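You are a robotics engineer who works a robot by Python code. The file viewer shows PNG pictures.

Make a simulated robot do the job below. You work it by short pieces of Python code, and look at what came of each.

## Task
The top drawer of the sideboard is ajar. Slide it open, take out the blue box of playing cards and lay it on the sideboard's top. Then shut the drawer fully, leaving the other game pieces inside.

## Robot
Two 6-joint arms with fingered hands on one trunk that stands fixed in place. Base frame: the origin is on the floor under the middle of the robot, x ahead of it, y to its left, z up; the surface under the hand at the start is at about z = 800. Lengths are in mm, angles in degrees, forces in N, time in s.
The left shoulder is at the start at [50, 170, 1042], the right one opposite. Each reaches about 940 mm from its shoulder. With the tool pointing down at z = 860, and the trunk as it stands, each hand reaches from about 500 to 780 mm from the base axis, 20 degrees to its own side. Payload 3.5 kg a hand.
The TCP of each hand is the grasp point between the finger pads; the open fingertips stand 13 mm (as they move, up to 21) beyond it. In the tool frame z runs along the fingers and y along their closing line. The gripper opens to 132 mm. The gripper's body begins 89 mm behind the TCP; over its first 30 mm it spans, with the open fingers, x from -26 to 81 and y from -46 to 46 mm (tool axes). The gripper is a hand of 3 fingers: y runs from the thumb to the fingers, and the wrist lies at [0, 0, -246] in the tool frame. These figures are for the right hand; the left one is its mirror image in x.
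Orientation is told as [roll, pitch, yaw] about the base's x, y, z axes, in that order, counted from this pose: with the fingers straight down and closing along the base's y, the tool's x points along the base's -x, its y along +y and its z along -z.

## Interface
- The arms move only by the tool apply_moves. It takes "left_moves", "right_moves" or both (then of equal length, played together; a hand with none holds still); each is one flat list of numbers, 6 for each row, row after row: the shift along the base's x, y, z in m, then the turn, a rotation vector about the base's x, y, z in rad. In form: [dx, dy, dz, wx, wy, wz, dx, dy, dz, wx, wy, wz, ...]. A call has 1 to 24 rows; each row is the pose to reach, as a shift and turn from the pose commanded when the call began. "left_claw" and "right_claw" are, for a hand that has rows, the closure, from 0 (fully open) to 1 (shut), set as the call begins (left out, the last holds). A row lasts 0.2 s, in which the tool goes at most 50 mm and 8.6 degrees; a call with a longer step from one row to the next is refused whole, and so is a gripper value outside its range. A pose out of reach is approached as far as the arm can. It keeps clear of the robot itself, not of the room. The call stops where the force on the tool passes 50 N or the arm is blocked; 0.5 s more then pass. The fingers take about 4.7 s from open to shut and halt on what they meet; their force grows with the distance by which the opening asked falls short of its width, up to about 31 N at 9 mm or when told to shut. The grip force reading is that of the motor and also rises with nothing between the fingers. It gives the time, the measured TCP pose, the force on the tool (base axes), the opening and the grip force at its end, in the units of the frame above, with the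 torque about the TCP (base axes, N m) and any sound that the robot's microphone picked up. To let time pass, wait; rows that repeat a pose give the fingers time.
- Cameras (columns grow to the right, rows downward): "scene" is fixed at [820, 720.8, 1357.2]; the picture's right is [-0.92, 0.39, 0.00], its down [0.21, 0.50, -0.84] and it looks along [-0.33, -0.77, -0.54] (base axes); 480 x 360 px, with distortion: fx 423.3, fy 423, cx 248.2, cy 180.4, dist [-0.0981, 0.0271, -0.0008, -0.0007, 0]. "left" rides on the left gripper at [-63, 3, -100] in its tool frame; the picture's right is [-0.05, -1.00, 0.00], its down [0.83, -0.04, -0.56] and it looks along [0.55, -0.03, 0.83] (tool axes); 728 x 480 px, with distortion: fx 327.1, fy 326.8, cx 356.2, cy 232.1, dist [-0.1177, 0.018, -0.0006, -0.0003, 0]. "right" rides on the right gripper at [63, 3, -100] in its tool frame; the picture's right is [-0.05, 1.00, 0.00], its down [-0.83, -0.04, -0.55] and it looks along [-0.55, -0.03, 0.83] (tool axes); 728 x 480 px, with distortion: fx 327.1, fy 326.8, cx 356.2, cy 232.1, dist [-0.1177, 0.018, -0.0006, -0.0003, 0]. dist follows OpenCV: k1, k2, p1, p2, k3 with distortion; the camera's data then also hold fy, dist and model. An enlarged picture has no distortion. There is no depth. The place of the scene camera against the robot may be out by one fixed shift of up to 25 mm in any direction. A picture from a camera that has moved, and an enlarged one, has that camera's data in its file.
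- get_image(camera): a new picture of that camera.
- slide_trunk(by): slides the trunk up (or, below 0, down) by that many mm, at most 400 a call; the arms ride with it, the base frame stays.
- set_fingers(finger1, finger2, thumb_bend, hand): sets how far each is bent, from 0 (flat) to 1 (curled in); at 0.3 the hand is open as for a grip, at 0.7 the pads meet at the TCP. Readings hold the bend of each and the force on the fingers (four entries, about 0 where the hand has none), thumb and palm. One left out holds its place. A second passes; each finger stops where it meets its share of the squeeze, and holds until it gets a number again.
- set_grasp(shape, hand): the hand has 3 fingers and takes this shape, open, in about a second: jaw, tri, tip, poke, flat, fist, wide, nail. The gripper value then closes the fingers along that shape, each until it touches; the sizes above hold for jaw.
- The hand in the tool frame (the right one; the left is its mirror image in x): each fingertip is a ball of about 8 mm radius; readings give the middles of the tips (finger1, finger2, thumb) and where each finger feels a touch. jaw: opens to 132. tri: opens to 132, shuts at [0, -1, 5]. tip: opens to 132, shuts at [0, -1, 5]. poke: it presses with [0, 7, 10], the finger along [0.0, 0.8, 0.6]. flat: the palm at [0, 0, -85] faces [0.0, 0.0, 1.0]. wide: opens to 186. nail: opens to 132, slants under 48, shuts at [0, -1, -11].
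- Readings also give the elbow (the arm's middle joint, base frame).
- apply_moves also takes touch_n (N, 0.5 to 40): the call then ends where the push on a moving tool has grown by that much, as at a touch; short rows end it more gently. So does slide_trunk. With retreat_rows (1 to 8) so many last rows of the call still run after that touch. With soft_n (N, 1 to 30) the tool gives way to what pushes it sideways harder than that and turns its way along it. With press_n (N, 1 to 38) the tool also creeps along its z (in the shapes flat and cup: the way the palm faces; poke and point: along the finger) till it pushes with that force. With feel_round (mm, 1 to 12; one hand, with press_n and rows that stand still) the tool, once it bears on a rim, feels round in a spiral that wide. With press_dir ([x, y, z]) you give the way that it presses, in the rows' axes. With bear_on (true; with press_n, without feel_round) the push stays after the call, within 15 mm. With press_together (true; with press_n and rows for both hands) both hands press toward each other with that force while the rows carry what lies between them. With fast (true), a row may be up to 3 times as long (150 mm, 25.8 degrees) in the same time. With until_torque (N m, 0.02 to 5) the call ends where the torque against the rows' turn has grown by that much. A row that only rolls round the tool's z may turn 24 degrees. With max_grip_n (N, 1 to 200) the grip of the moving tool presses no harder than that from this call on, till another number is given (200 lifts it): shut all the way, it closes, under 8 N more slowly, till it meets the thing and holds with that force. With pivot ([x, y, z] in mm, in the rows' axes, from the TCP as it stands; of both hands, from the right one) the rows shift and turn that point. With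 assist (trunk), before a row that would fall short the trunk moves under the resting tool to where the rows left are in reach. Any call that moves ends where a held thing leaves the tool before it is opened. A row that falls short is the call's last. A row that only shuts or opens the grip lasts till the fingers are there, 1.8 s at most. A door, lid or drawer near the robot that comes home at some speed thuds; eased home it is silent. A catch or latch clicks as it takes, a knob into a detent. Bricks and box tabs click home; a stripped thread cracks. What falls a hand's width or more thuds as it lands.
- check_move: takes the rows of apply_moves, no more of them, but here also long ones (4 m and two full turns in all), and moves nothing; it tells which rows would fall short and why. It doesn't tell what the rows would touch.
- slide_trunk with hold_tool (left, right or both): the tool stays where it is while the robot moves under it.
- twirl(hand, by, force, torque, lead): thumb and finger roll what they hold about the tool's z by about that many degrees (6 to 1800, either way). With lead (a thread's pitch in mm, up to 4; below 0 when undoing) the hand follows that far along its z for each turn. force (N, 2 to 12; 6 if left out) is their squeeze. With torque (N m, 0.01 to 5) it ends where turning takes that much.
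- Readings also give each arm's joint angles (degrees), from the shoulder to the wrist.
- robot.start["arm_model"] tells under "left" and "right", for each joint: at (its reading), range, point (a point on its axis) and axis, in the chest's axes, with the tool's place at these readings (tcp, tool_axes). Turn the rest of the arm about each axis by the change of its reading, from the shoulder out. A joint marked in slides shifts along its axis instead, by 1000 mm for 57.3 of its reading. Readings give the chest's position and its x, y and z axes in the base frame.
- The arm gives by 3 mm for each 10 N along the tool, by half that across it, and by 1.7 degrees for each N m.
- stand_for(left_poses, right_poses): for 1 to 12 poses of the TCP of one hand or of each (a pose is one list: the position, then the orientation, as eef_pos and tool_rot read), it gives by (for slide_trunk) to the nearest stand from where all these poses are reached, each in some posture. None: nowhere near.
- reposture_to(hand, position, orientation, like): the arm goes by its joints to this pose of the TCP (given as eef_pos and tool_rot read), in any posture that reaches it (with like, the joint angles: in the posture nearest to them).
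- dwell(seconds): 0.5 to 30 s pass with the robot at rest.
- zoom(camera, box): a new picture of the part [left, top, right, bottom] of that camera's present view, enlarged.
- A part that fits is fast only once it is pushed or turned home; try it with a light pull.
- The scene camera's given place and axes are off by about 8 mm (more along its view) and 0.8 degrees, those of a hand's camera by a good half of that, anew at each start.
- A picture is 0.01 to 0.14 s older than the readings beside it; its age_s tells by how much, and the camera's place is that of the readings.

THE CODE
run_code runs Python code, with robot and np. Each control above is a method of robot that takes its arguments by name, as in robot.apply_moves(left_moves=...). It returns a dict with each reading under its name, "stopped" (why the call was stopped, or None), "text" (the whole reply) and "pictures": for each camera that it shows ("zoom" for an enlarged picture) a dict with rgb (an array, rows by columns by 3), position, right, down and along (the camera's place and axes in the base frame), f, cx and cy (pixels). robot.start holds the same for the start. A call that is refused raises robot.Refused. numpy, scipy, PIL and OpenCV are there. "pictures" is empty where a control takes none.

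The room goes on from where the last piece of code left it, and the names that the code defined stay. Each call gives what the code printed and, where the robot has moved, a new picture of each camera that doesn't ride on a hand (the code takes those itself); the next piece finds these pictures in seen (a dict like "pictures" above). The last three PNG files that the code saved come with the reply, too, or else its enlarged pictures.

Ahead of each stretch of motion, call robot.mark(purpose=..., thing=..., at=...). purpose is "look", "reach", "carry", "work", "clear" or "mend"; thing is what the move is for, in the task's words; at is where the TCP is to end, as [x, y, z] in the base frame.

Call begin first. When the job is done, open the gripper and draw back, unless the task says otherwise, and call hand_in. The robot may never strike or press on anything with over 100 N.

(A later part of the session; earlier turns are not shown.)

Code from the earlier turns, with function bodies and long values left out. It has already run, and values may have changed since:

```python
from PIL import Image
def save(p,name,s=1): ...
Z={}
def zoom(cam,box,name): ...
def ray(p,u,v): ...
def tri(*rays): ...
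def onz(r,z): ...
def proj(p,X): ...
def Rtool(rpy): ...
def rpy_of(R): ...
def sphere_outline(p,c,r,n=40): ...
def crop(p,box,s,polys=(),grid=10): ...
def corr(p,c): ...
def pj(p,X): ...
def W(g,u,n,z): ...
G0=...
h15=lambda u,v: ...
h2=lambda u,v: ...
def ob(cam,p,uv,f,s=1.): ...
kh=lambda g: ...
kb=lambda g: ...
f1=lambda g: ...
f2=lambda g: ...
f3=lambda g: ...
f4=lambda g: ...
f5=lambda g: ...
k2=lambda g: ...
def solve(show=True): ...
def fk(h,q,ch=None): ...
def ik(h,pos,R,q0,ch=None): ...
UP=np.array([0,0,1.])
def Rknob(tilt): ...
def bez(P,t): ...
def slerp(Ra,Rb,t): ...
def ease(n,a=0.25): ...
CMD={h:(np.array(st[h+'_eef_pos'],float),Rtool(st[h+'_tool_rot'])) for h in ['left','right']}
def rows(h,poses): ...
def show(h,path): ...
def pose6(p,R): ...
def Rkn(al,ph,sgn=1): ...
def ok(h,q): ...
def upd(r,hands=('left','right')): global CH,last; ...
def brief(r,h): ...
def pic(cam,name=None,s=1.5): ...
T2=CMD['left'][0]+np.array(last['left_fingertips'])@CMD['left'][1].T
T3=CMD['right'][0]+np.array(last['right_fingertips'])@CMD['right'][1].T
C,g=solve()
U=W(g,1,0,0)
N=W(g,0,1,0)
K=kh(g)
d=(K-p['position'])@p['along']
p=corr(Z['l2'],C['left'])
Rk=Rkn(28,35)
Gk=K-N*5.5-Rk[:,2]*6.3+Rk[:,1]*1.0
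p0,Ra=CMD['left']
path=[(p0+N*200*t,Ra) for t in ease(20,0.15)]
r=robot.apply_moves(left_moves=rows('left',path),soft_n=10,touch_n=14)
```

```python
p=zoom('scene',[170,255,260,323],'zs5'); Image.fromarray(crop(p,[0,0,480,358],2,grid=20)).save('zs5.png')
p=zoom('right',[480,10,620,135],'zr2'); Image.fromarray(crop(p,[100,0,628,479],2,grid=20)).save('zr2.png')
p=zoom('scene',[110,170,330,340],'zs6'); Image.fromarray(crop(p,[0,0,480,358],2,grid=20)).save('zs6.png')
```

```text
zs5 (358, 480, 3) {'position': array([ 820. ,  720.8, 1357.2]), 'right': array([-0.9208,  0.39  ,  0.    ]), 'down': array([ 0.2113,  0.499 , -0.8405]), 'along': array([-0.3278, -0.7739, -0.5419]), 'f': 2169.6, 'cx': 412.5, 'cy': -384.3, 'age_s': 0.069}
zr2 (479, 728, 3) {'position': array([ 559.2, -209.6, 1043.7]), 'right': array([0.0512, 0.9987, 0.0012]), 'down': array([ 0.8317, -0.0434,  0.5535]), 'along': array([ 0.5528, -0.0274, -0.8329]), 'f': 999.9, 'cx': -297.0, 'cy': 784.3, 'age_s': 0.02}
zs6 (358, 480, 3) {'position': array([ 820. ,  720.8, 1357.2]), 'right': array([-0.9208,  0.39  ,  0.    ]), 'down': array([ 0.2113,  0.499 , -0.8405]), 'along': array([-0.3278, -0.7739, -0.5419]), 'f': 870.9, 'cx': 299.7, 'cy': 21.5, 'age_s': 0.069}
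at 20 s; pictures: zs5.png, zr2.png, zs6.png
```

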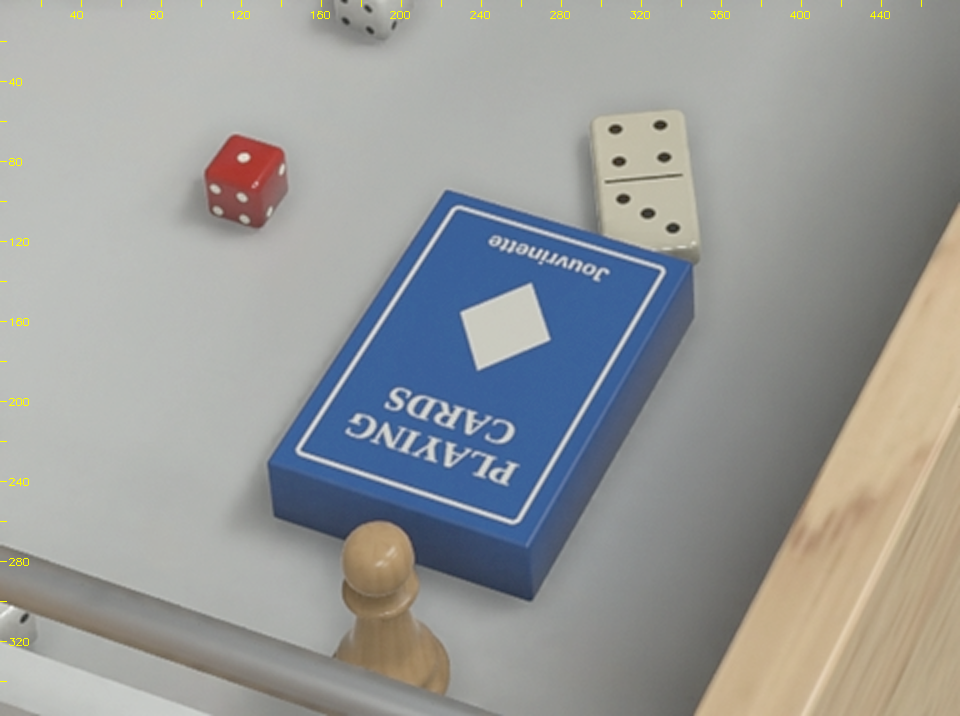

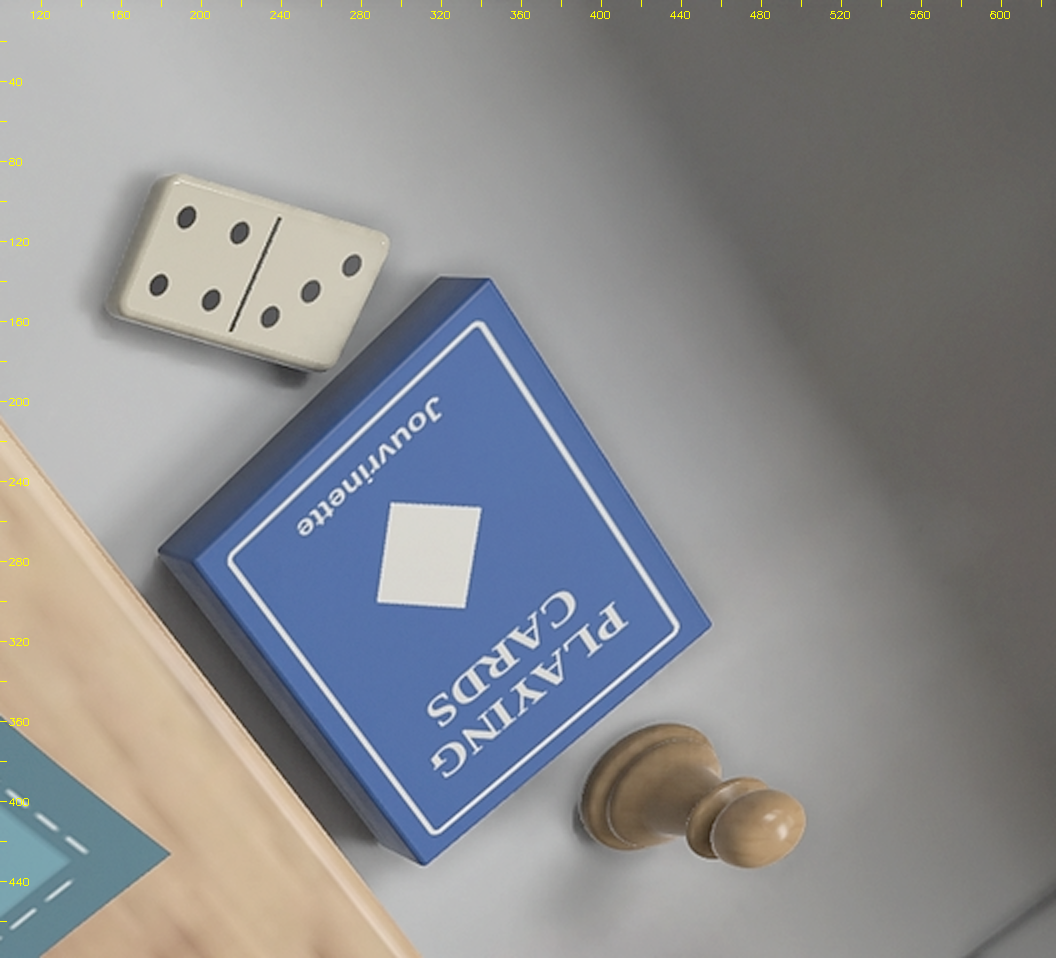

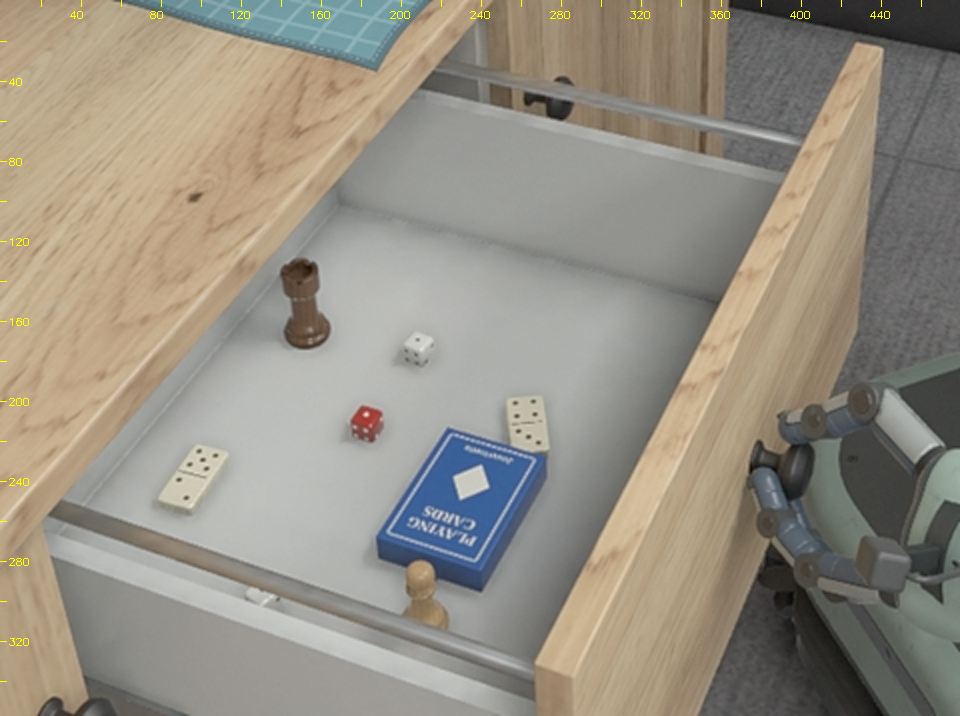

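```python
G0.update(bx=615,by=48,ba=49,bl=92,bw=66,bh=20,btz=592,op=200)
def bc(g,i,j,k=0):
    a=np.radians(g['ba']); e=np.array([np.cos(a),np.sin(a),0]); f=np.array([-np.sin(a),np.cos(a),0])
    return np.array([g['bx'],g['by'],g['btz']-k*g['bh']])+i*e*g['bl']/2+j*f*g['bw']/2
hr=lambda u,v:(h2(u,v)[0]+100,h2(u,v)[1])
for ijk,a,b in [((-1,-1,0),(446,190),(194,561)),((-1,1,0),(693,264),(490,279)),((1,1,0),(529,546),(712,625)),((1,-1,0),(267,461),(426,865)),((1,1,1),(531,601),None),((1,-1,1),(274,516),None),((-1,1,1),(694,317),(440,277)),((-1,-1,1),None,(158,551))]:
    f=lambda g,ijk=ijk:bc(g,*ijk)
    if a: ob('scene',Z['zs5'],h2(*a),f,1.5)
    if b: ob('right',Z['zr2'],hr(*b),f,1.2)
for a,i,j in [((570,675),1,0),((535,665),1,1),((883,47),-1,0),((856,43),-1,1)]:
    ob('scene',Z['zs6'],h2(*a),lambda g,i=i,j=j:W(g,g['uc']+i*g['hw'],g['nf']+g['op']-j*g['tf'],g['zf']),1.5)
for nm,uv in [('c1',(760,181)),('c2',(463,435)),('c3',(128,215))]:
    ob('right',Z['r2'],h15(*uv),lambda g,nm=nm:np.array([g[nm+'x'],g[nm+'y'],g['zt']+1.5]),1)
ob('scene',Z['zs5'],h2(551,339),lambda g:np.array([g['b1x'],g['b1y'],g['bz']])+W(g,0,g['op'],0),2)
ob('right',Z['zr2'],hr(481,507),lambda g:np.array([g['b1x'],g['b1y'],g['bz']])+W(g,0,g['op'],0),2)
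C,g=solve()
sc=corr(Z['zs5'],C['scene']); rc=corr(Z['zr2'],C['right']); s6=corr(Z['zs6'],C['scene'])
un=lambda X:(round(float(X@U),1),round(float(X@N),1),round(float(X[2]),1))
zfl=g['btz']-g['bh']
print('box',[un(bc(g,i,j)) for i in(-1,1) for j in (-1,1)],un(bc(g,0,0)))
OBJ={}
OBJ['pawn']=tri(ray(sc,*h2(378,556)),ray(rc,*hr(759,828)))[0]
OBJ['domino']=tri(ray(sc,*h2(644,178)),ray(rc,*hr(255,274)))[0]
OBJ['red']=onz(ray(sc,*h2(243,157)),zfl+16);OBJ['white']=onz(ray(s6,*h2(418,340)),zfl+16);OBJ['rook']=onz(ray(s6,*h2(307,333)),zfl+3);OBJ['dom2']=onz(ray(s6,*h2(193,474)),zfl+8)
for k,v in OBJ.items(): print(k,v,un(v))
```

```text
{'scene': array([ -1.66,   1.67, -10.  ,  -0.14,  -0.29,   0.4 ]), 'left': array([ 6.62,  3.14,  3.64, -0.02,  0.55,  0.39]), 'right': array([ 0.92, -1.74, -7.99, -0.13,  0.01,  0.41])}
{'th': (44.9, 0.1), 'uc': (451.5, 1.4), 'hw': (244.7, 0.9), 'nf': (-443.4, 1.2), 'tf': (16.9, 0.6), 'zf': (777.3, 0.7), 'zk': (661.4, 0.8), 'lk': (23.7, 0.7), 'ne': (-492.1, 1.4), 'zt': (800.5, 1.1), 'c1x': (622.9, 0.9), 'c1y': (-94.9, 1.1), 'c2x': (787.4, 1.9), 'c2y': (-270.1, 1.5), 'c3x': (616.3, 1.4), 'c3y': (-435.4, 2.6), 'kx': (744.3, 1.2), 'ky': (-19.4, 1.3), 'd1x': (715.6, 1.2), 'd1y': (-161.1, 7.3), 'd2x': (693.5, 1.2), 'd2y': (-155.4, 7.2), 'dz': (587.2, 7.2), 'nk2': (-478.2, 2.1), 'zk2': (427.8, 3.1), 'b1x': (753.0, 1.0), 'b1y': (-90.3, 1.4), 'b2x': (751.4, 1.2), 'b2y': (-108.4, 1.8), 'bz': (595.5, 1.4), 'zb': (545.5, 1.6), 'bx': (630.1, 0.8), 'by': (48.3, 1.0), 'ba': (45.0, 0.2), 'bl': (91.1, 0.5), 'bw': (65.3, 0.4), 'bh': (18.3, 0.6), 'btz': (594.7, 1.2), 'op': (196.3, 1.0)}
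[-0.1  0.1 -0.7 -0.2 -0.5  0.7  1.7  0.8  0.7 -0.1  1.4  1.   0.2 -0.4
 -1.6 -0.3  0.   1.   0.1  0.5 -1.9  0.5 -0.8 -0.2  0.1  0.1 -0.8 -0.2
  0.1 -1.   0.3 -0.4 -0.2 -0.   0.1  0.1  0.6  0.7  0.1  0.6  0.5  0.4
  0.5 -1.1 -0.1  0.8 -0.7 -0.8 -0.1  0.4 -0.4  0.2 -0.1  0.3 -0.7 -0.9
 -0.5  0.3 -0.1 -0.2  0.1 -0.   0.2 -0.   0.1 -0.   1.4 -0.6 -0.3 -0.6
 -0.7 -1.6  0.6  0.  -0.8  0.1 -0.  -1.5 -0.4 -0.2 -0.   0.  -0.1 -0.3
  0.  -0.   0.1  0.1 -0.3 -0.1 -0.1  0.7 -0.2 -0.2  0.4 -0.5  0.4  0.1
  0.3 -0.3  0.  -0.   0.5  0.2  1.   0.  -0.4 -0.7 -0.1  0.1 -0.8  0.4
  0.3 -0.6 -0.3 -0.8 -0.2 -1.   0.9  0.1  1.4  0.5 -0.3  0.1 -0.4  0.1
  0.4 -0.  -0.6 -0.   0.1 -0.1  0.2 -0.2  0.   0.3  0.2 -0.4  0.1  0.5
  0.2  0.   0.2  0.3 -0.2  0.2  0.2  0.2 -0.3  1.1  0.7 -0.3 -0.4  0.4
  0.1  0.4 -0.4  0.7  0.4 -0.1  0.1  0.9  0.2 -0.4 -0.2  0.1  0.6 -0.2
 -0.3  0.1  0.4 -0.3  0.2  0.2  0.1  0.1 -0.3]
box [(434.6, -443.6, 594.7), (434.5, -378.3, 594.7), (525.7, -443.5, 594.7), (525.6, -378.2, 594.7)] (480.1, -410.9, 594.7)
pawn [675.2 111.9 617.6] (556.9, -397.8, 617.6)
domino [571.9  -1.3 583.9] (403.9, -404.9, 583.9)
red [662.7 -39.2 592.4] (441.3, -495.9, 592.4)
white [613.  -90.3 592.4] (370.1, -497.0, 592.4)
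rook [ 674.4 -139.7  579.4] (378.6, -575.3, 579.4)
dom2 [769.7 -41.2 584.4] (515.7, -572.9, 584.4)
at 20 s; pictures: none, as the robot has not moved
```

```python
U=W(g,1,0,0);N=W(g,0,1,0)
Rb=Rtool([0,0,45]); B=bc(g,0,0)
p0,Ra=CMD['right']
ctrl=[p0,W(g,420,-400,950),W(g,480,-350,900),W(g,480,-403,680)]
def arc(ctrl,n,a=0.2):
    ts=np.linspace(0,1,400); P=np.array([bez(ctrl,t) for t in ts]); s=np.r_[0,np.cumsum(np.linalg.norm(np.diff(P,axis=0),axis=1))]; s/=s[-1]
    return [(bez(ctrl,np.interp(e,s,ts)),e) for e in ease(n,a)]
sm=lambda x:(lambda y:y*y*(3-2*y))(np.clip(x,0,1))
path=[(p,slerp(Ra,Rb,sm(e/0.7))) for p,e in arc(ctrl,17)]
HP=np.array([[x,y,z] for x in(-28,28) for y in(-78,78) for z in (13,-20,-50)]+[[x,y,z] for x in(-30,85) for y in(-48,48) for z in (-89,-120)]+[[x,y,z] for x in(-45,45) for y in(-48,48) for z in (-150,-180,-210,-246)])
def clear(p,R,pts=HP):
    X=p+pts@R.T; n=X@N; z=X[:,2]
    d1=np.hypot(np.maximum(n-g['ne'],0),np.maximum(0,np.maximum(z-803,755-z)))
    nf=g['nf']+g['op']; d2=np.hypot(np.maximum(0,np.maximum(n-nf,nf-30-n)),np.maximum(0,z-778))
    return round(d1.min()),round(d2.min())
show('right',path); print([clear(*x) for x in path], clear(B,Rb))
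print(robot.check_move(right_moves=rows('right',path+[(B,Rb),(W(g,460,-390,850),Rb),(W(g,445,-560,850),Rb),(W(g,445,-560,817),Rb),(W(g,460,-570,817),Rb)]))['text'])
```

```text
[ 622. -207.  944.] u,n 295 -586 [0. 0. 0.] step 5.1 0.0
[ 619. -192.  944.] u,n 303 -573 [0. 0. 0.] step 15.3 0.5
[ 615. -167.  944.] u,n 318 -552 [0. 0. 2.] step 25.5 1.9
[ 609. -132.  943.] u,n 338 -524 [0. 0. 7.] step 34.7 4.3
[604. -98. 940.] u,n 358 -496 [ 0.  0. 13.] step 34.7 5.9
[599. -64. 935.] u,n 379 -468 [ 0.  0. 19.] step 34.7 6.8
[596. -31. 926.] u,n 400 -442 [ 0.  0. 26.] step 34.7 7.0
[594.   0. 911.] u,n 421 -419 [ 0.  0. 33.] step 34.7 6.7
[594.  27. 889.] u,n 440 -400 [ 0.  0. 39.] step 34.6 5.7
[596.  46. 860.] u,n 455 -388 [ 0.  0. 43.] step 34.6 4.2
[601.  57. 827.] u,n 466 -384 [ 0.  0. 45.] step 34.7 2.0
[606.  62. 793.] u,n 473 -384 [ 0.  0. 45.] step 34.7 0.1
[611.  62. 759.] u,n 477 -387 [ 0.  0. 45.] step 34.7 0.0
[617.  60. 725.] u,n 479 -393 [ 0.  0. 45.] step 34.7 0.0
[621.  57. 700.] u,n 480 -398 [ 0.  0. 45.] step 25.5 0.0
[624.  54. 685.] u,n 480 -402 [ 0.  0. 45.] step 15.3 0.0
[624.  53. 680.] u,n 480 -403 [ 0.  0. 45.] step 5.1 0.0
[(128, 279), (128, 269), (128, 251), (127, 227), (124, 203), (119, 180), (110, 158), (95, 134), (74, 107), (51, 76), (33, 46), (30, 29), (27, 32), (21, 38), (16, 43), (23, 47), (27, 48)] (33, 55)
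every row is in reach
right fingertips at the last pose, as now bent (base frame): [[666.0, -35.0, 813.0], [683.0, -18.0, 813.0], [780.0, -132.0, 814.0]]
at 20 s; pictures: scene
```

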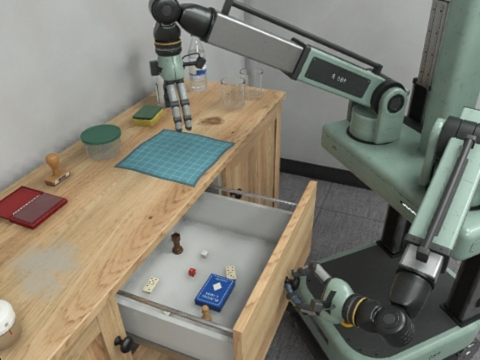

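```python
ctrl=[p0,W(g,420,-400,950),W(g,480,-350,900),W(g,480,-395,675)]
path=[(p,slerp(Ra,Rb,sm(e/0.7))) for p,e in arc(ctrl,17)]
print([clear(*x) for x in path])
robot.mark(purpose='reach',thing='blue box of playing cards',at=[float(B[0]),float(B[1]),592.])
r=robot.apply_moves(right_moves=rows('right',path),right_claw=0.3); upd(r); brief(r,'right'); brief(r,'left')
p=pic('right','r3'); pc=corr(p,C['right'])
T=CMD['right'][0]+np.array(r['right_fingertips'])@CMD['right'][1].T
ol=[sphere_outline(pc,c,8) for c in T]+[proj(pc,[bc(g,i,j,k) for i,j in [(-1,-1),(-1,1),(1,1),(1,-1),(-1,-1)]]) for k in (0,1)]
Image.fromarray(crop(pc,[160,20,560,300],3,ol)).save('o.png')
```

```text
[(128, 279), (128, 268), (128, 250), (127, 226), (124, 202), (118, 179), (109, 156), (94, 132), (72, 104), (50, 73), (35, 42), (34, 25), (32, 27), (27, 32), (25, 36), (32, 39), (36, 40)]
t 24.4 stopped None | u,n 478.1 -393.5 | F u,n,z -0.2 -0.4 0.1
{'eef_pos': [616.4, 58.8, 677.4], 'tool_rot': [0.1, -0.2, 44.9], 'contact_force': [0.1, -0.4, 0.1], 'torque': [0.0, -0.02, 0.04], 'grip_width': 89.6, 'grasp_force': 0.0, 'shape': 'jaw', 'bend': [0.42, 0.42, 0.44], 'finger forces': [0.1, 0.0, 0.1, 0.0, 0.1, 0.1], 'fingertips': [[11.4, 55.1, 6.1], [-12.1, 55.0, 6.4], [0.0, -55.5, 4.1]], 'joint angles': [-22.0, 90.0, 0.0, 10.9, 0.1, -89.7, -112.9], 'elbow': [521.8, 19.0, 925.9]}
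t 24.4 stopped None | u,n 454.8 -223.7 | F u,n,z 2.9 -11.8 0.1
{'eef_pos': [480.1, 162.6, 663.8], 'tool_rot': [-72.2, -30.6, 11.7], 'contact_force': [10.4, -6.3, 0.1], 'torque': [-0.02, -0.04, -0.11], 'grip_width': 22.4, 'grasp_force': 21.9, 'shape': 'jaw', 'bend': [0.69, 0.62, 0.61], 'finger forces': [14.7, 10.4, 0.0, 0.1, 18.0, 0.0], 'fingertips': [[-11.9, 10.0, 5.8], [12.1, 22.1, 5.5], [-0.1, -21.8, 2.8]], 'touch': [[-8.7, 12.1, -0.7], [11.0, 17.0, 4.7], [1.6, -15.6, 2.2]], 'joint angles': [31.8, 64.3, 0.0, 1.7, 71.6, -92.8, 30.5], 'elbow': [316.9, 337.3, 775.7]}
at 24 s; pictures: scene, r3.png, o.png
```

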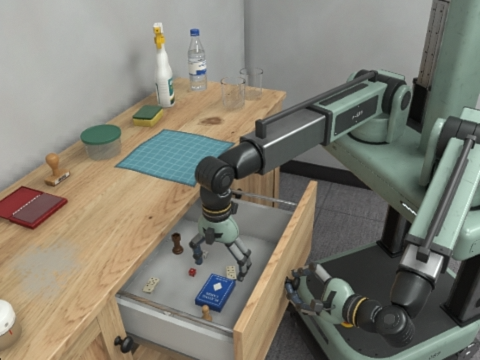

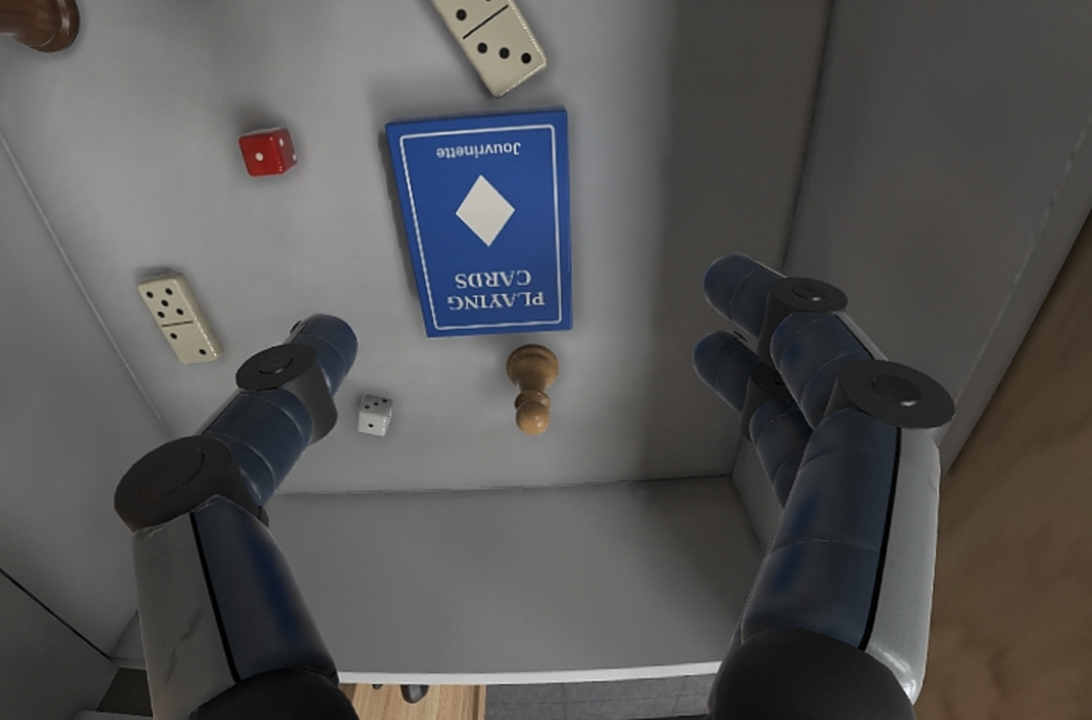

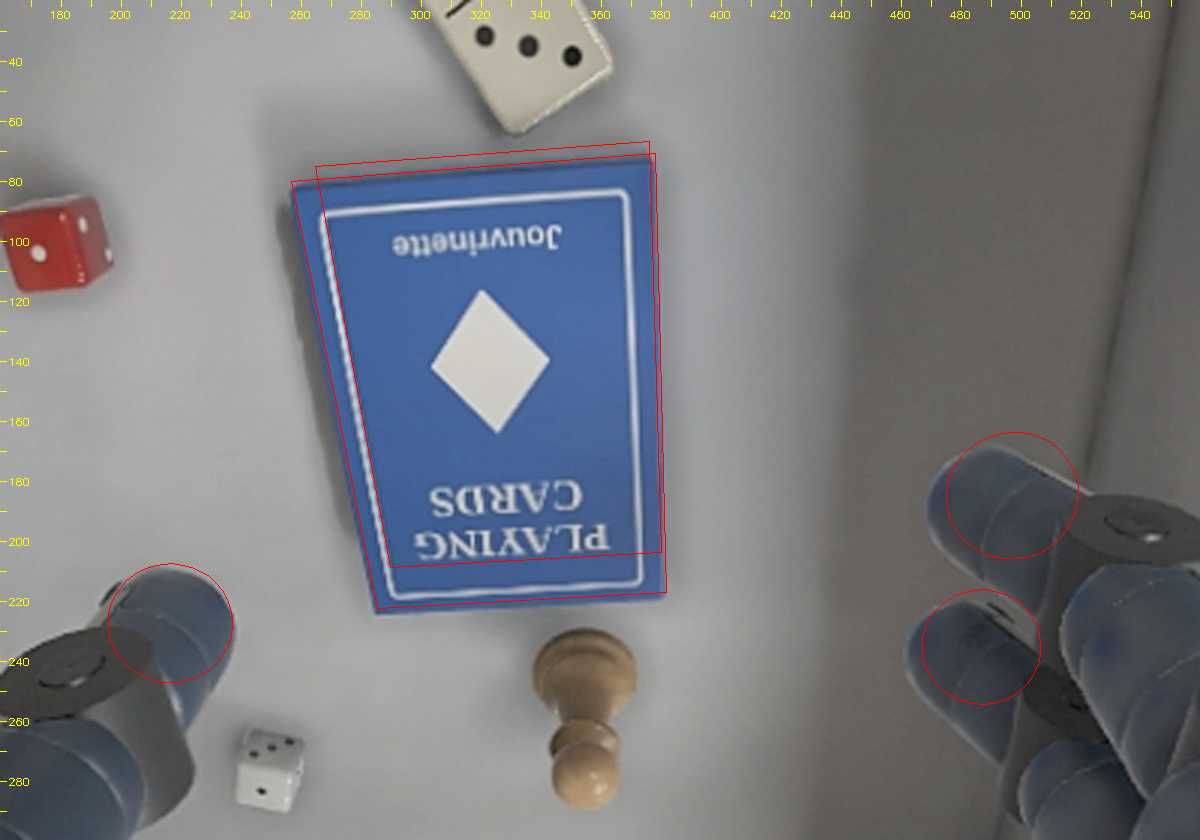

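```python
h3=lambda u,v:((u+.5)/3-.5+160,(v+.5)/3-.5+20)
for ijk,a in [((-1,-1,0),(292,189)),((-1,1,0),(653,163)),((1,1,0),(665,598)),((1,-1,0),(375,614))]:
    ob('right',Z['r3'],h3(*a),lambda g,ijk=ijk:bc(g,*ijk),0.7)
for c,a in zip(T,[(992,507),(966,653),(170,627)]): ob('right',Z['r3'],h3(*a),lambda g,c=c:c,2.5)
C,g=solve(False); print(C['right'],{k:round(g[k],1) for k in ['bx','by','ba','bl','bw','bh','btz','zt','ne','op','th']})
r=robot.get_image(camera='right'); print(r['text'][:1500]); print(path[-1][0])
```

```text
[ 1.74428996 -2.51704942 -8.68032283 -0.20082505 -0.04810055  0.51005004] {'bx': np.float64(630.2), 'by': np.float64(49.0), 'ba': np.float64(44.9), 'bl': np.float64(91.1), 'bw': np.float64(65.2), 'bh': np.float64(18.4), 'btz': np.float64(595.1), 'zt': np.float64(800.8), 'ne': np.float64(-491.2), 'op': np.float64(196.2), 'th': np.float64(44.9)}
taken
[618.81840401  59.06591956 675.        ]
at 24 s; pictures: none, as the robot has not moved
```

```python
B=bc(g,0,0); Gb=np.array([B[0]-0.5,B[1],593.5])
p0,Ra=CMD['right']
path=[(p,slerp(Ra,Rb,e)) for p,e in arc([p0,np.array([Gb[0],Gb[1],640]),Gb],8,0.4)]
r=robot.apply_moves(right_moves=rows('right',path)); upd(r); brief(r,'right')
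p=pic('right','r4'); p=zoom('scene',[170,255,260,323],'zs7'); save(p,'zs7.png',2)
```

```text
t 26.4 stopped None | u,n 481.7 -411.6 | F u,n,z -0.1 0.7 0.9
{'eef_pos': [631.8, 48.5, 590.2], 'tool_rot': [-0.1, 0.3, 44.9], 'contact_force': [-0.6, 0.4, 0.9], 'torque': [0.0, 0.0, 0.0], 'grip_width': 89.6, 'grasp_force': 0.2, 'shape': 'jaw', 'bend': [0.42, 0.42, 0.44], 'finger forces': [0.1, 0.0, 0.0, 0.0, 0.0, 0.0], 'fingertips': [[11.4, 55.1, 6.1], [-12.1, 55.0, 6.4], [0.0, -55.5, 4.1]], 'joint angles': [-20.8, 82.1, 0.0, 11.9, -0.2, -82.4, -114.1], 'elbow': [540.6, 15.3, 853.4]}
zs7 (358, 480, 3) {'position': array([ 820. ,  720.8, 1357.2]), 'right': array([-0.9208,  0.39  ,  0.    ]), 'down': array([ 0.2113,  0.499 , -0.8405]), 'along': array([-0.3278, -0.7739, -0.5419]), 'f': 2169.6, 'cx': 412.5, 'cy': -384.3, 'age_s': 0.075}
at 26 s; pictures: scene, r4.png, zs7.png
```

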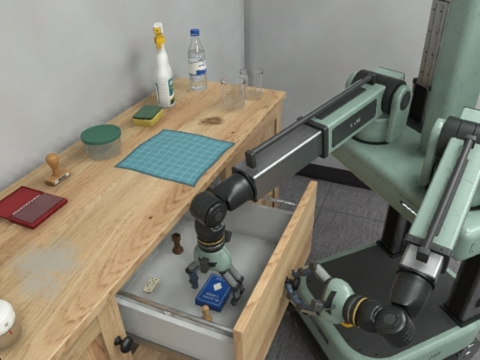

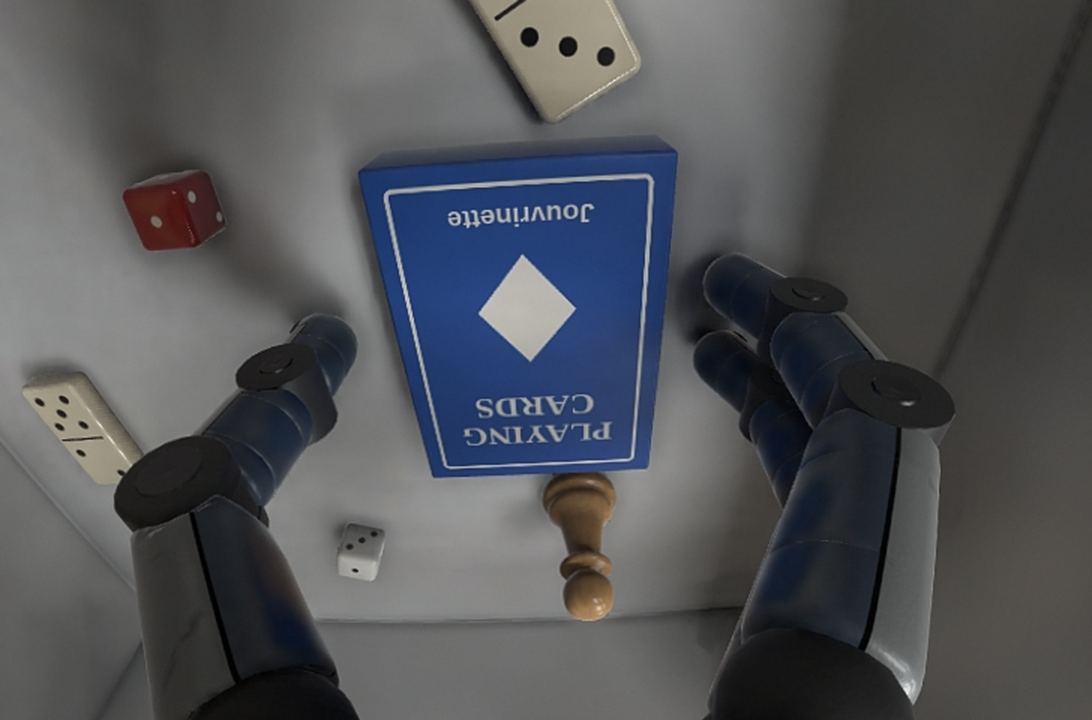

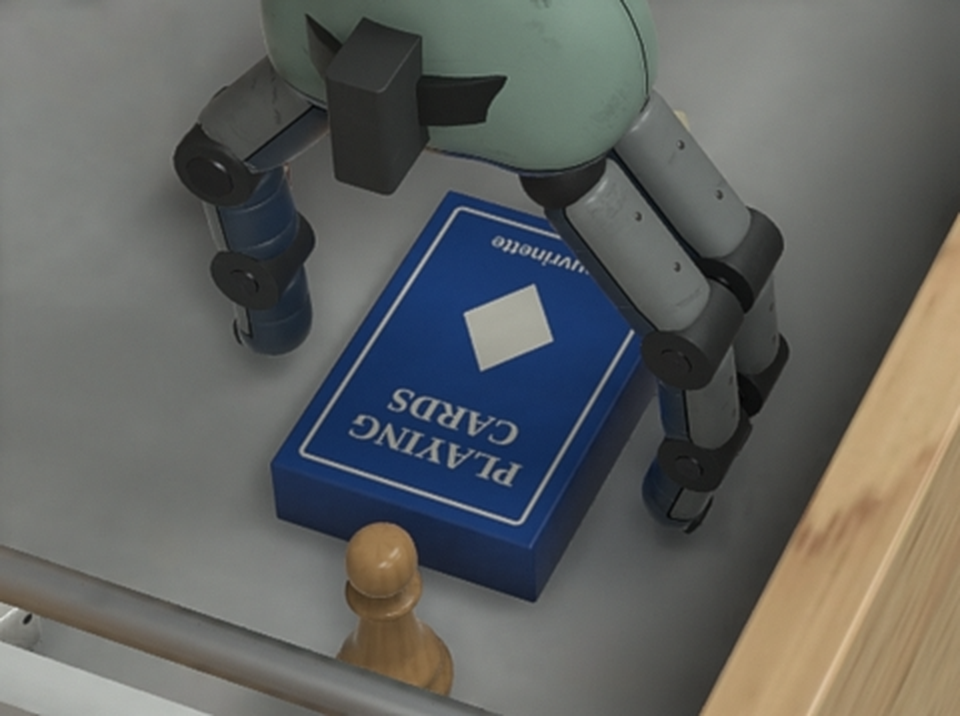

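```python
r=robot.apply_moves(right_moves=[0,0,0.0012,0,0,0]*5,right_claw=1,max_grip_n=12); upd(r); brief(r,'right')
p=pic('right','r5'); p=zoom('scene',[170,255,260,323],'zs8'); save(p,'zs8.png',2)
```

```text
t 27.9 stopped None | u,n 481.6 -410.1 | F u,n,z -0.4 1.1 0.3
{'eef_pos': [630.6, 49.5, 593.2], 'tool_rot': [-0.1, 0.3, 44.9], 'contact_force': [-1.0, 0.5, 0.3], 'mean force': [-0.04, 0.15, 0.04], 'torque': [0.0, 0.0, -0.02], 'grip_width': 63.5, 'grasp_force': 4.4, 'shape': 'jaw', 'bend': [0.51, 0.51, 0.5], 'finger forces': [1.0, 1.1, 0.0, 0.0, 1.5, 0.1], 'fingertips': [[11.9, 38.0, 6.8], [-12.4, 39.2, 6.0], [0.4, -42.3, 4.0]], 'touch': [[11.9, 31.6, 6.2], [-12.3, 32.1, 6.2], [0.7, -33.9, 4.3]], 'joint angles': [-20.7, 82.3, 0.0, 11.9, -0.2, -82.5, -114.2], 'elbow': [539.9, 15.8, 851.6]}
zs8 (358, 480, 3) {'position': array([ 820. ,  720.8, 1357.2]), 'right': array([-0.9208,  0.39  ,  0.    ]), 'down': array([ 0.2113,  0.499 , -0.8405]), 'along': array([-0.3278, -0.7739, -0.5419]), 'f': 2169.6, 'cx': 412.5, 'cy': -384.3, 'age_s': 0.101}
at 28 s; pictures: scene, r5.png, zs8.png
```

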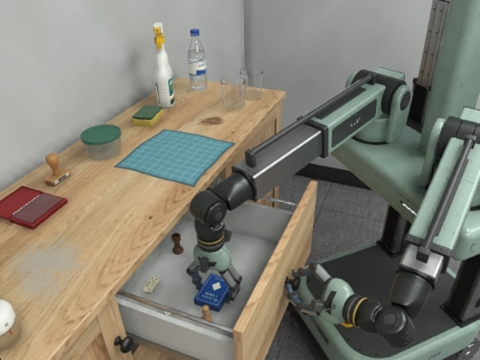

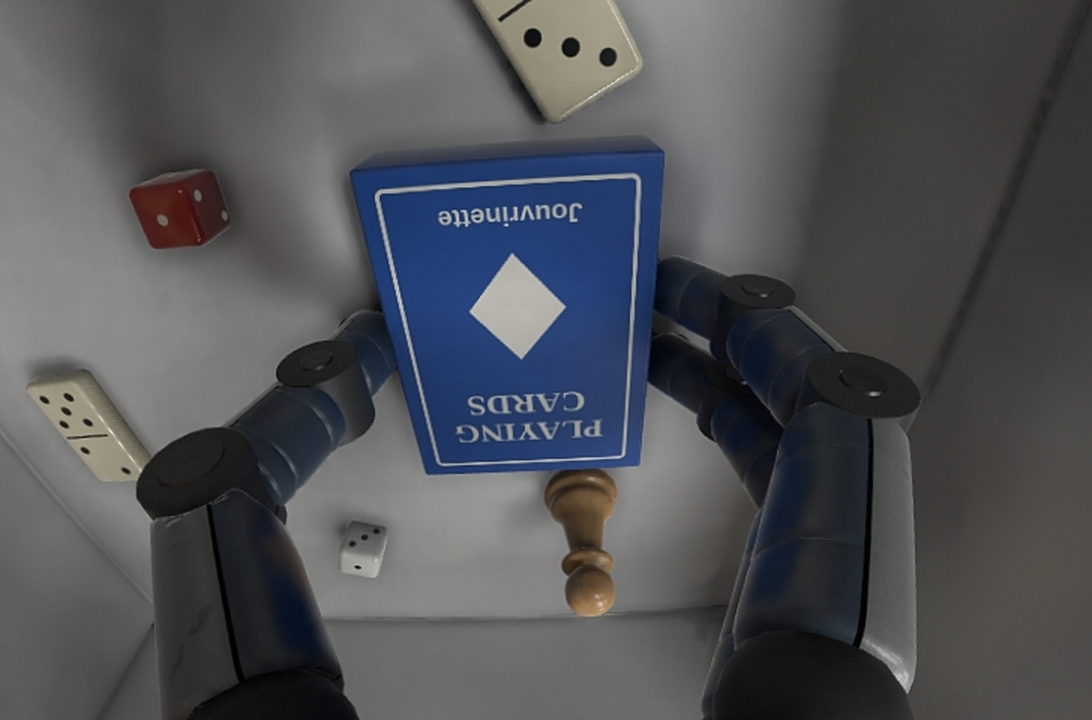

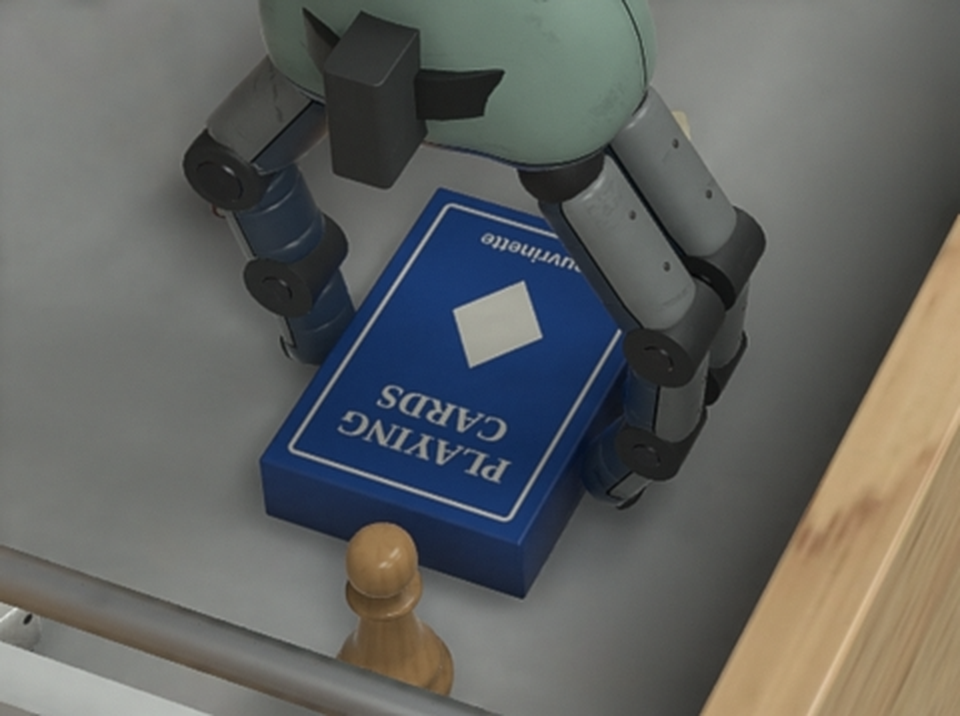

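```python
from scipy.interpolate import splev
def bsp(ctrl,n,a=0.2):
    ctrl=np.array(ctrl);k=min(3,len(ctrl)-1);m=len(ctrl)
    t=np.r_[[0]*k,np.linspace(0,1,m-k+1),[1]*k]; ts=np.linspace(0,1,600)
    P=np.array(splev(ts,(t,list(ctrl.T),k))).T; s=np.r_[0,np.cumsum(np.linalg.norm(np.diff(P,axis=0),axis=1))]; s/=s[-1]
    return [(np.array([np.interp(e,s,P[:,i]) for i in range(3)]),e) for e in ease(n,a)]
p0,Ra=CMD['right']; PL=W(g,455,-568,817.3)
ctrl=[p0,p0+UP*50,W(g,475,-385,700),W(g,470,-382,790),W(g,465,-385,872),W(g,458,-500,872),W(g,455,-568,868),PL+UP*12]
path=[(p0,Ra)]+[(p,Ra) for p,e in bsp(ctrl,23,0.25)]
show('right',path); print([clear(*x) for x in path])
chk=robot.check_move(right_moves=rows('right',path))['text']; print(chk)
if chk.startswith('every row'):
    robot.mark(purpose='carry',thing='blue box of playing cards',at=[float(x) for x in PL])
    r=robot.apply_moves(right_moves=rows('right',path)); upd(r); brief(r,'right')
    p=pic('right','r6'); p=zoom('scene',[100,150,300,330],'zs9'); save(p,'zs9.png',2)
```

```text
[631.  50. 593.] u,n 482 -410 [-0.  0. 45.] step 0.0 0.0
[631.  50. 596.] u,n 482 -410 [-0.  0. 45.] step 2.3 0.0
[630.  50. 603.] u,n 482 -410 [-0.  0. 45.] step 7.0 0.0
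[630.  50. 614.] u,n 481 -409 [-0.  0. 45.] step 11.7 0.0
[628.  51. 631.] u,n 481 -408 [-0.  0. 45.] step 16.4 0.0
[625.  53. 651.] u,n 480 -404 [-0.  0. 45.] step 21.0 0.0
[619.  56. 676.] u,n 478 -398 [-0.  0. 45.] step 25.7 0.0
[613.  59. 702.] u,n 476 -391 [-0.  0. 45.] step 26.9 0.0
[608.  61. 728.] u,n 473 -386 [-0.  0. 45.] step 26.9 0.0
[605.  61. 755.] u,n 472 -384 [-0.  0. 45.] step 26.9 0.0
[604.  60. 782.] u,n 470 -383 [-0.  0. 45.] step 26.9 0.0
[603.  59. 809.] u,n 469 -384 [-0.  0. 45.] step 26.9 0.0
[604.  55. 835.] u,n 467 -388 [-0.  0. 45.] step 26.8 0.0
[613.  43. 857.] u,n 465 -402 [-0.  0. 45.] step 26.5 0.0
[629.  24. 867.] u,n 462 -427 [-0.  0. 45.] step 26.7 0.0
[647.   4. 871.] u,n 461 -454 [-0.  0. 45.] step 26.9 0.0
[664. -16. 871.] u,n 459 -480 [-0.  0. 45.] step 26.9 0.0
[682. -36. 871.] u,n 458 -507 [-0.  0. 45.] step 26.9 0.0
[699. -55. 868.] u,n 456 -533 [-0.  0. 45.] step 25.7 0.0
[713. -70. 861.] u,n 455 -553 [-0.  0. 45.] step 20.9 0.0
[720. -78. 850.] u,n 455 -564 [-0.  0. 45.] step 16.2 0.0
[723. -81. 839.] u,n 455 -568 [-0.  0. 45.] step 11.6 0.0
[723. -82. 832.] u,n 455 -568 [-0.  0. 45.] step 7.0 0.0
[723. -82. 829.] u,n 455 -568 [-0.  0. 45.] step 2.3 0.0
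[(33, 55), (33, 55), (34, 55), (34, 55), (36, 53), (40, 49), (33, 43), (23, 36), (27, 32), (29, 29), (30, 29), (29, 34), (32, 55), (43, 82), (51, 105), (55, 127), (55, 149), (55, 172), (52, 194), (45, 210), (34, 217), (22, 218), (15, 217), (13, 217)]
every row is in reach
right fingertips at the last pose, as now bent (base frame): [[688.0, -64.0, 823.0], [704.0, -46.0, 823.0], [753.0, -112.0, 825.0]]
t 33.1 stopped None | u,n 453.5 -568.2 | F u,n,z 0.1 -0.2 -1.5
{'eef_pos': [722.3, -82.3, 829.5], 'tool_rot': [-0.3, 0.2, 44.9], 'contact_force': [0.2, -0.1, -1.5], 'torque': [0.0, 0.0, -0.03], 'grip_width': 60.6, 'grasp_force': 11.8, 'shape': 'jaw', 'bend': [0.52, 0.52, 0.51], 'finger forces': [5.4, 5.6, 0.0, 0.1, 11.1, 0.0], 'fingertips': [[12.2, 36.4, 4.7], [-12.4, 37.7, 5.0], [-0.1, -41.3, 3.9]], 'touch': [[11.9, 31.0, 4.6], [-11.5, 31.2, 5.2], [-0.2, -34.5, 4.3]], 'joint angles': [-7.6, 102.7, 0.0, 15.8, -0.4, -102.6, -127.4], 'elbow': [628.6, -91.3, 1054.5]}
zs9 (358, 480, 3) {'position': array([ 820. ,  720.8, 1357.2]), 'right': array([-0.9208,  0.39  ,  0.    ]), 'down': array([ 0.2113,  0.499 , -0.8405]), 'along': array([-0.3278, -0.7739, -0.5419]), 'f': 823.7, 'cx': 336.4, 'cy': 59.7, 'age_s': 0.059}
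at 33 s; pictures: scene, r6.png, zs9.png
```

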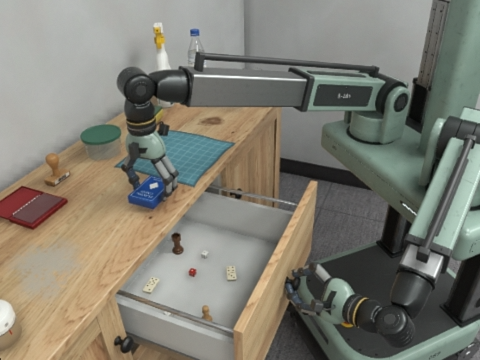

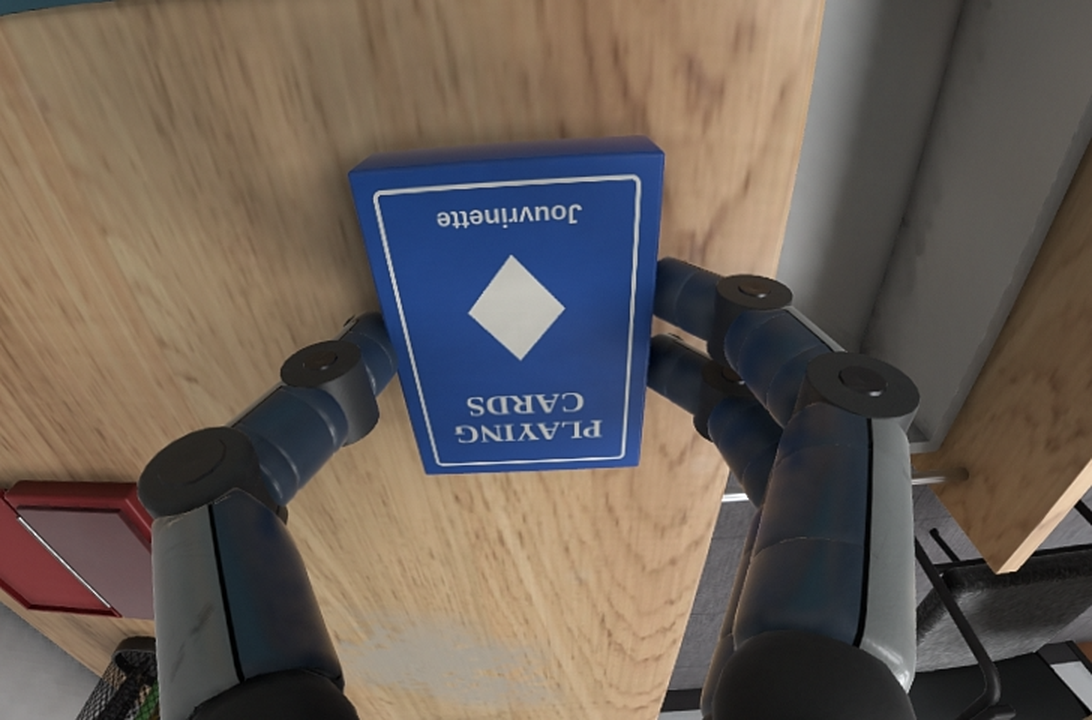

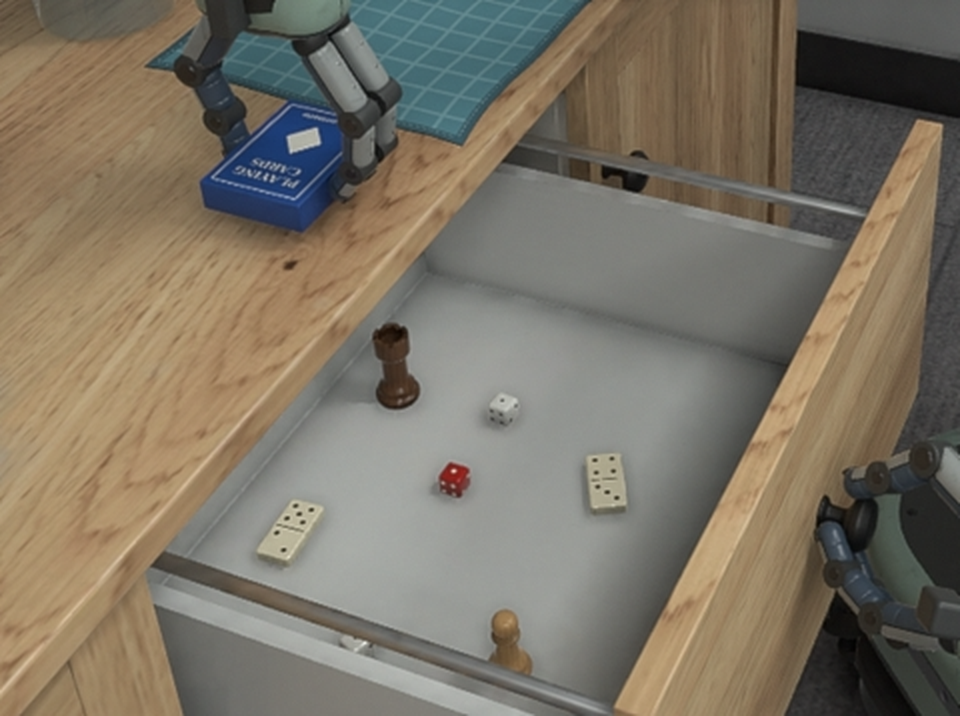

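```python
p0,Ra=CMD['right']
path=[(p0-UP*d,Ra) for d in (3.5,7,9.5,11.5,13,14.5,16,17.5,19)]
r=robot.apply_moves(right_moves=rows('right',path),touch_n=2.5); upd(r); brief(r,'right')
p=pic('right','r7'); p=zoom('scene',[110,160,190,220],'zs10'); save(p,'zs10.png',2)
```

```text
t 35.1 stopped stopped in row 7 (right hand): the force on the tool changed by as much as was asked; the commanded pose now lies on the row's line, as far along as the tool got | u,n 455.8 -567.4 | F u,n,z -0.4 -0.4 1.5
{'eef_pos': [723.4, -80.1, 816.1], 'tool_rot': [-0.3, 0.2, 44.9], 'contact_force': [0.0, -0.5, 1.5], 'torque': [0.07, 0.01, 0.01], 'grip_width': 60.5, 'grasp_force': 11.7, 'shape': 'jaw', 'bend': [0.52, 0.52, 0.5], 'finger forces': [5.8, 5.7, 0.0, 0.0, 11.6, 0.0], 'fingertips': [[12.2, 36.4, 4.7], [-12.4, 37.7, 5.0], [-0.1, -41.3, 3.9]], 'touch': [[12.0, 30.6, 5.2], [-12.5, 31.2, 5.1], [-0.2, -34.3, 4.0]], 'joint angles': [-7.6, 101.6, 0.0, 15.6, -0.4, -101.5, -127.4], 'elbow': [623.2, -92.4, 1045.5]}
zs10 (358, 480, 3) {'position': array([ 820. ,  720.8, 1357.2]), 'right': array([-0.9208,  0.39  ,  0.    ]), 'down': array([ 0.2113,  0.499 , -0.8405]), 'along': array([-0.3278, -0.7739, -0.5419]), 'f': 2496.8, 'cx': 823.8, 'cy': 121.5, 'age_s': 0.04}
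at 35 s; pictures: scene, r7.png, zs10.png
```

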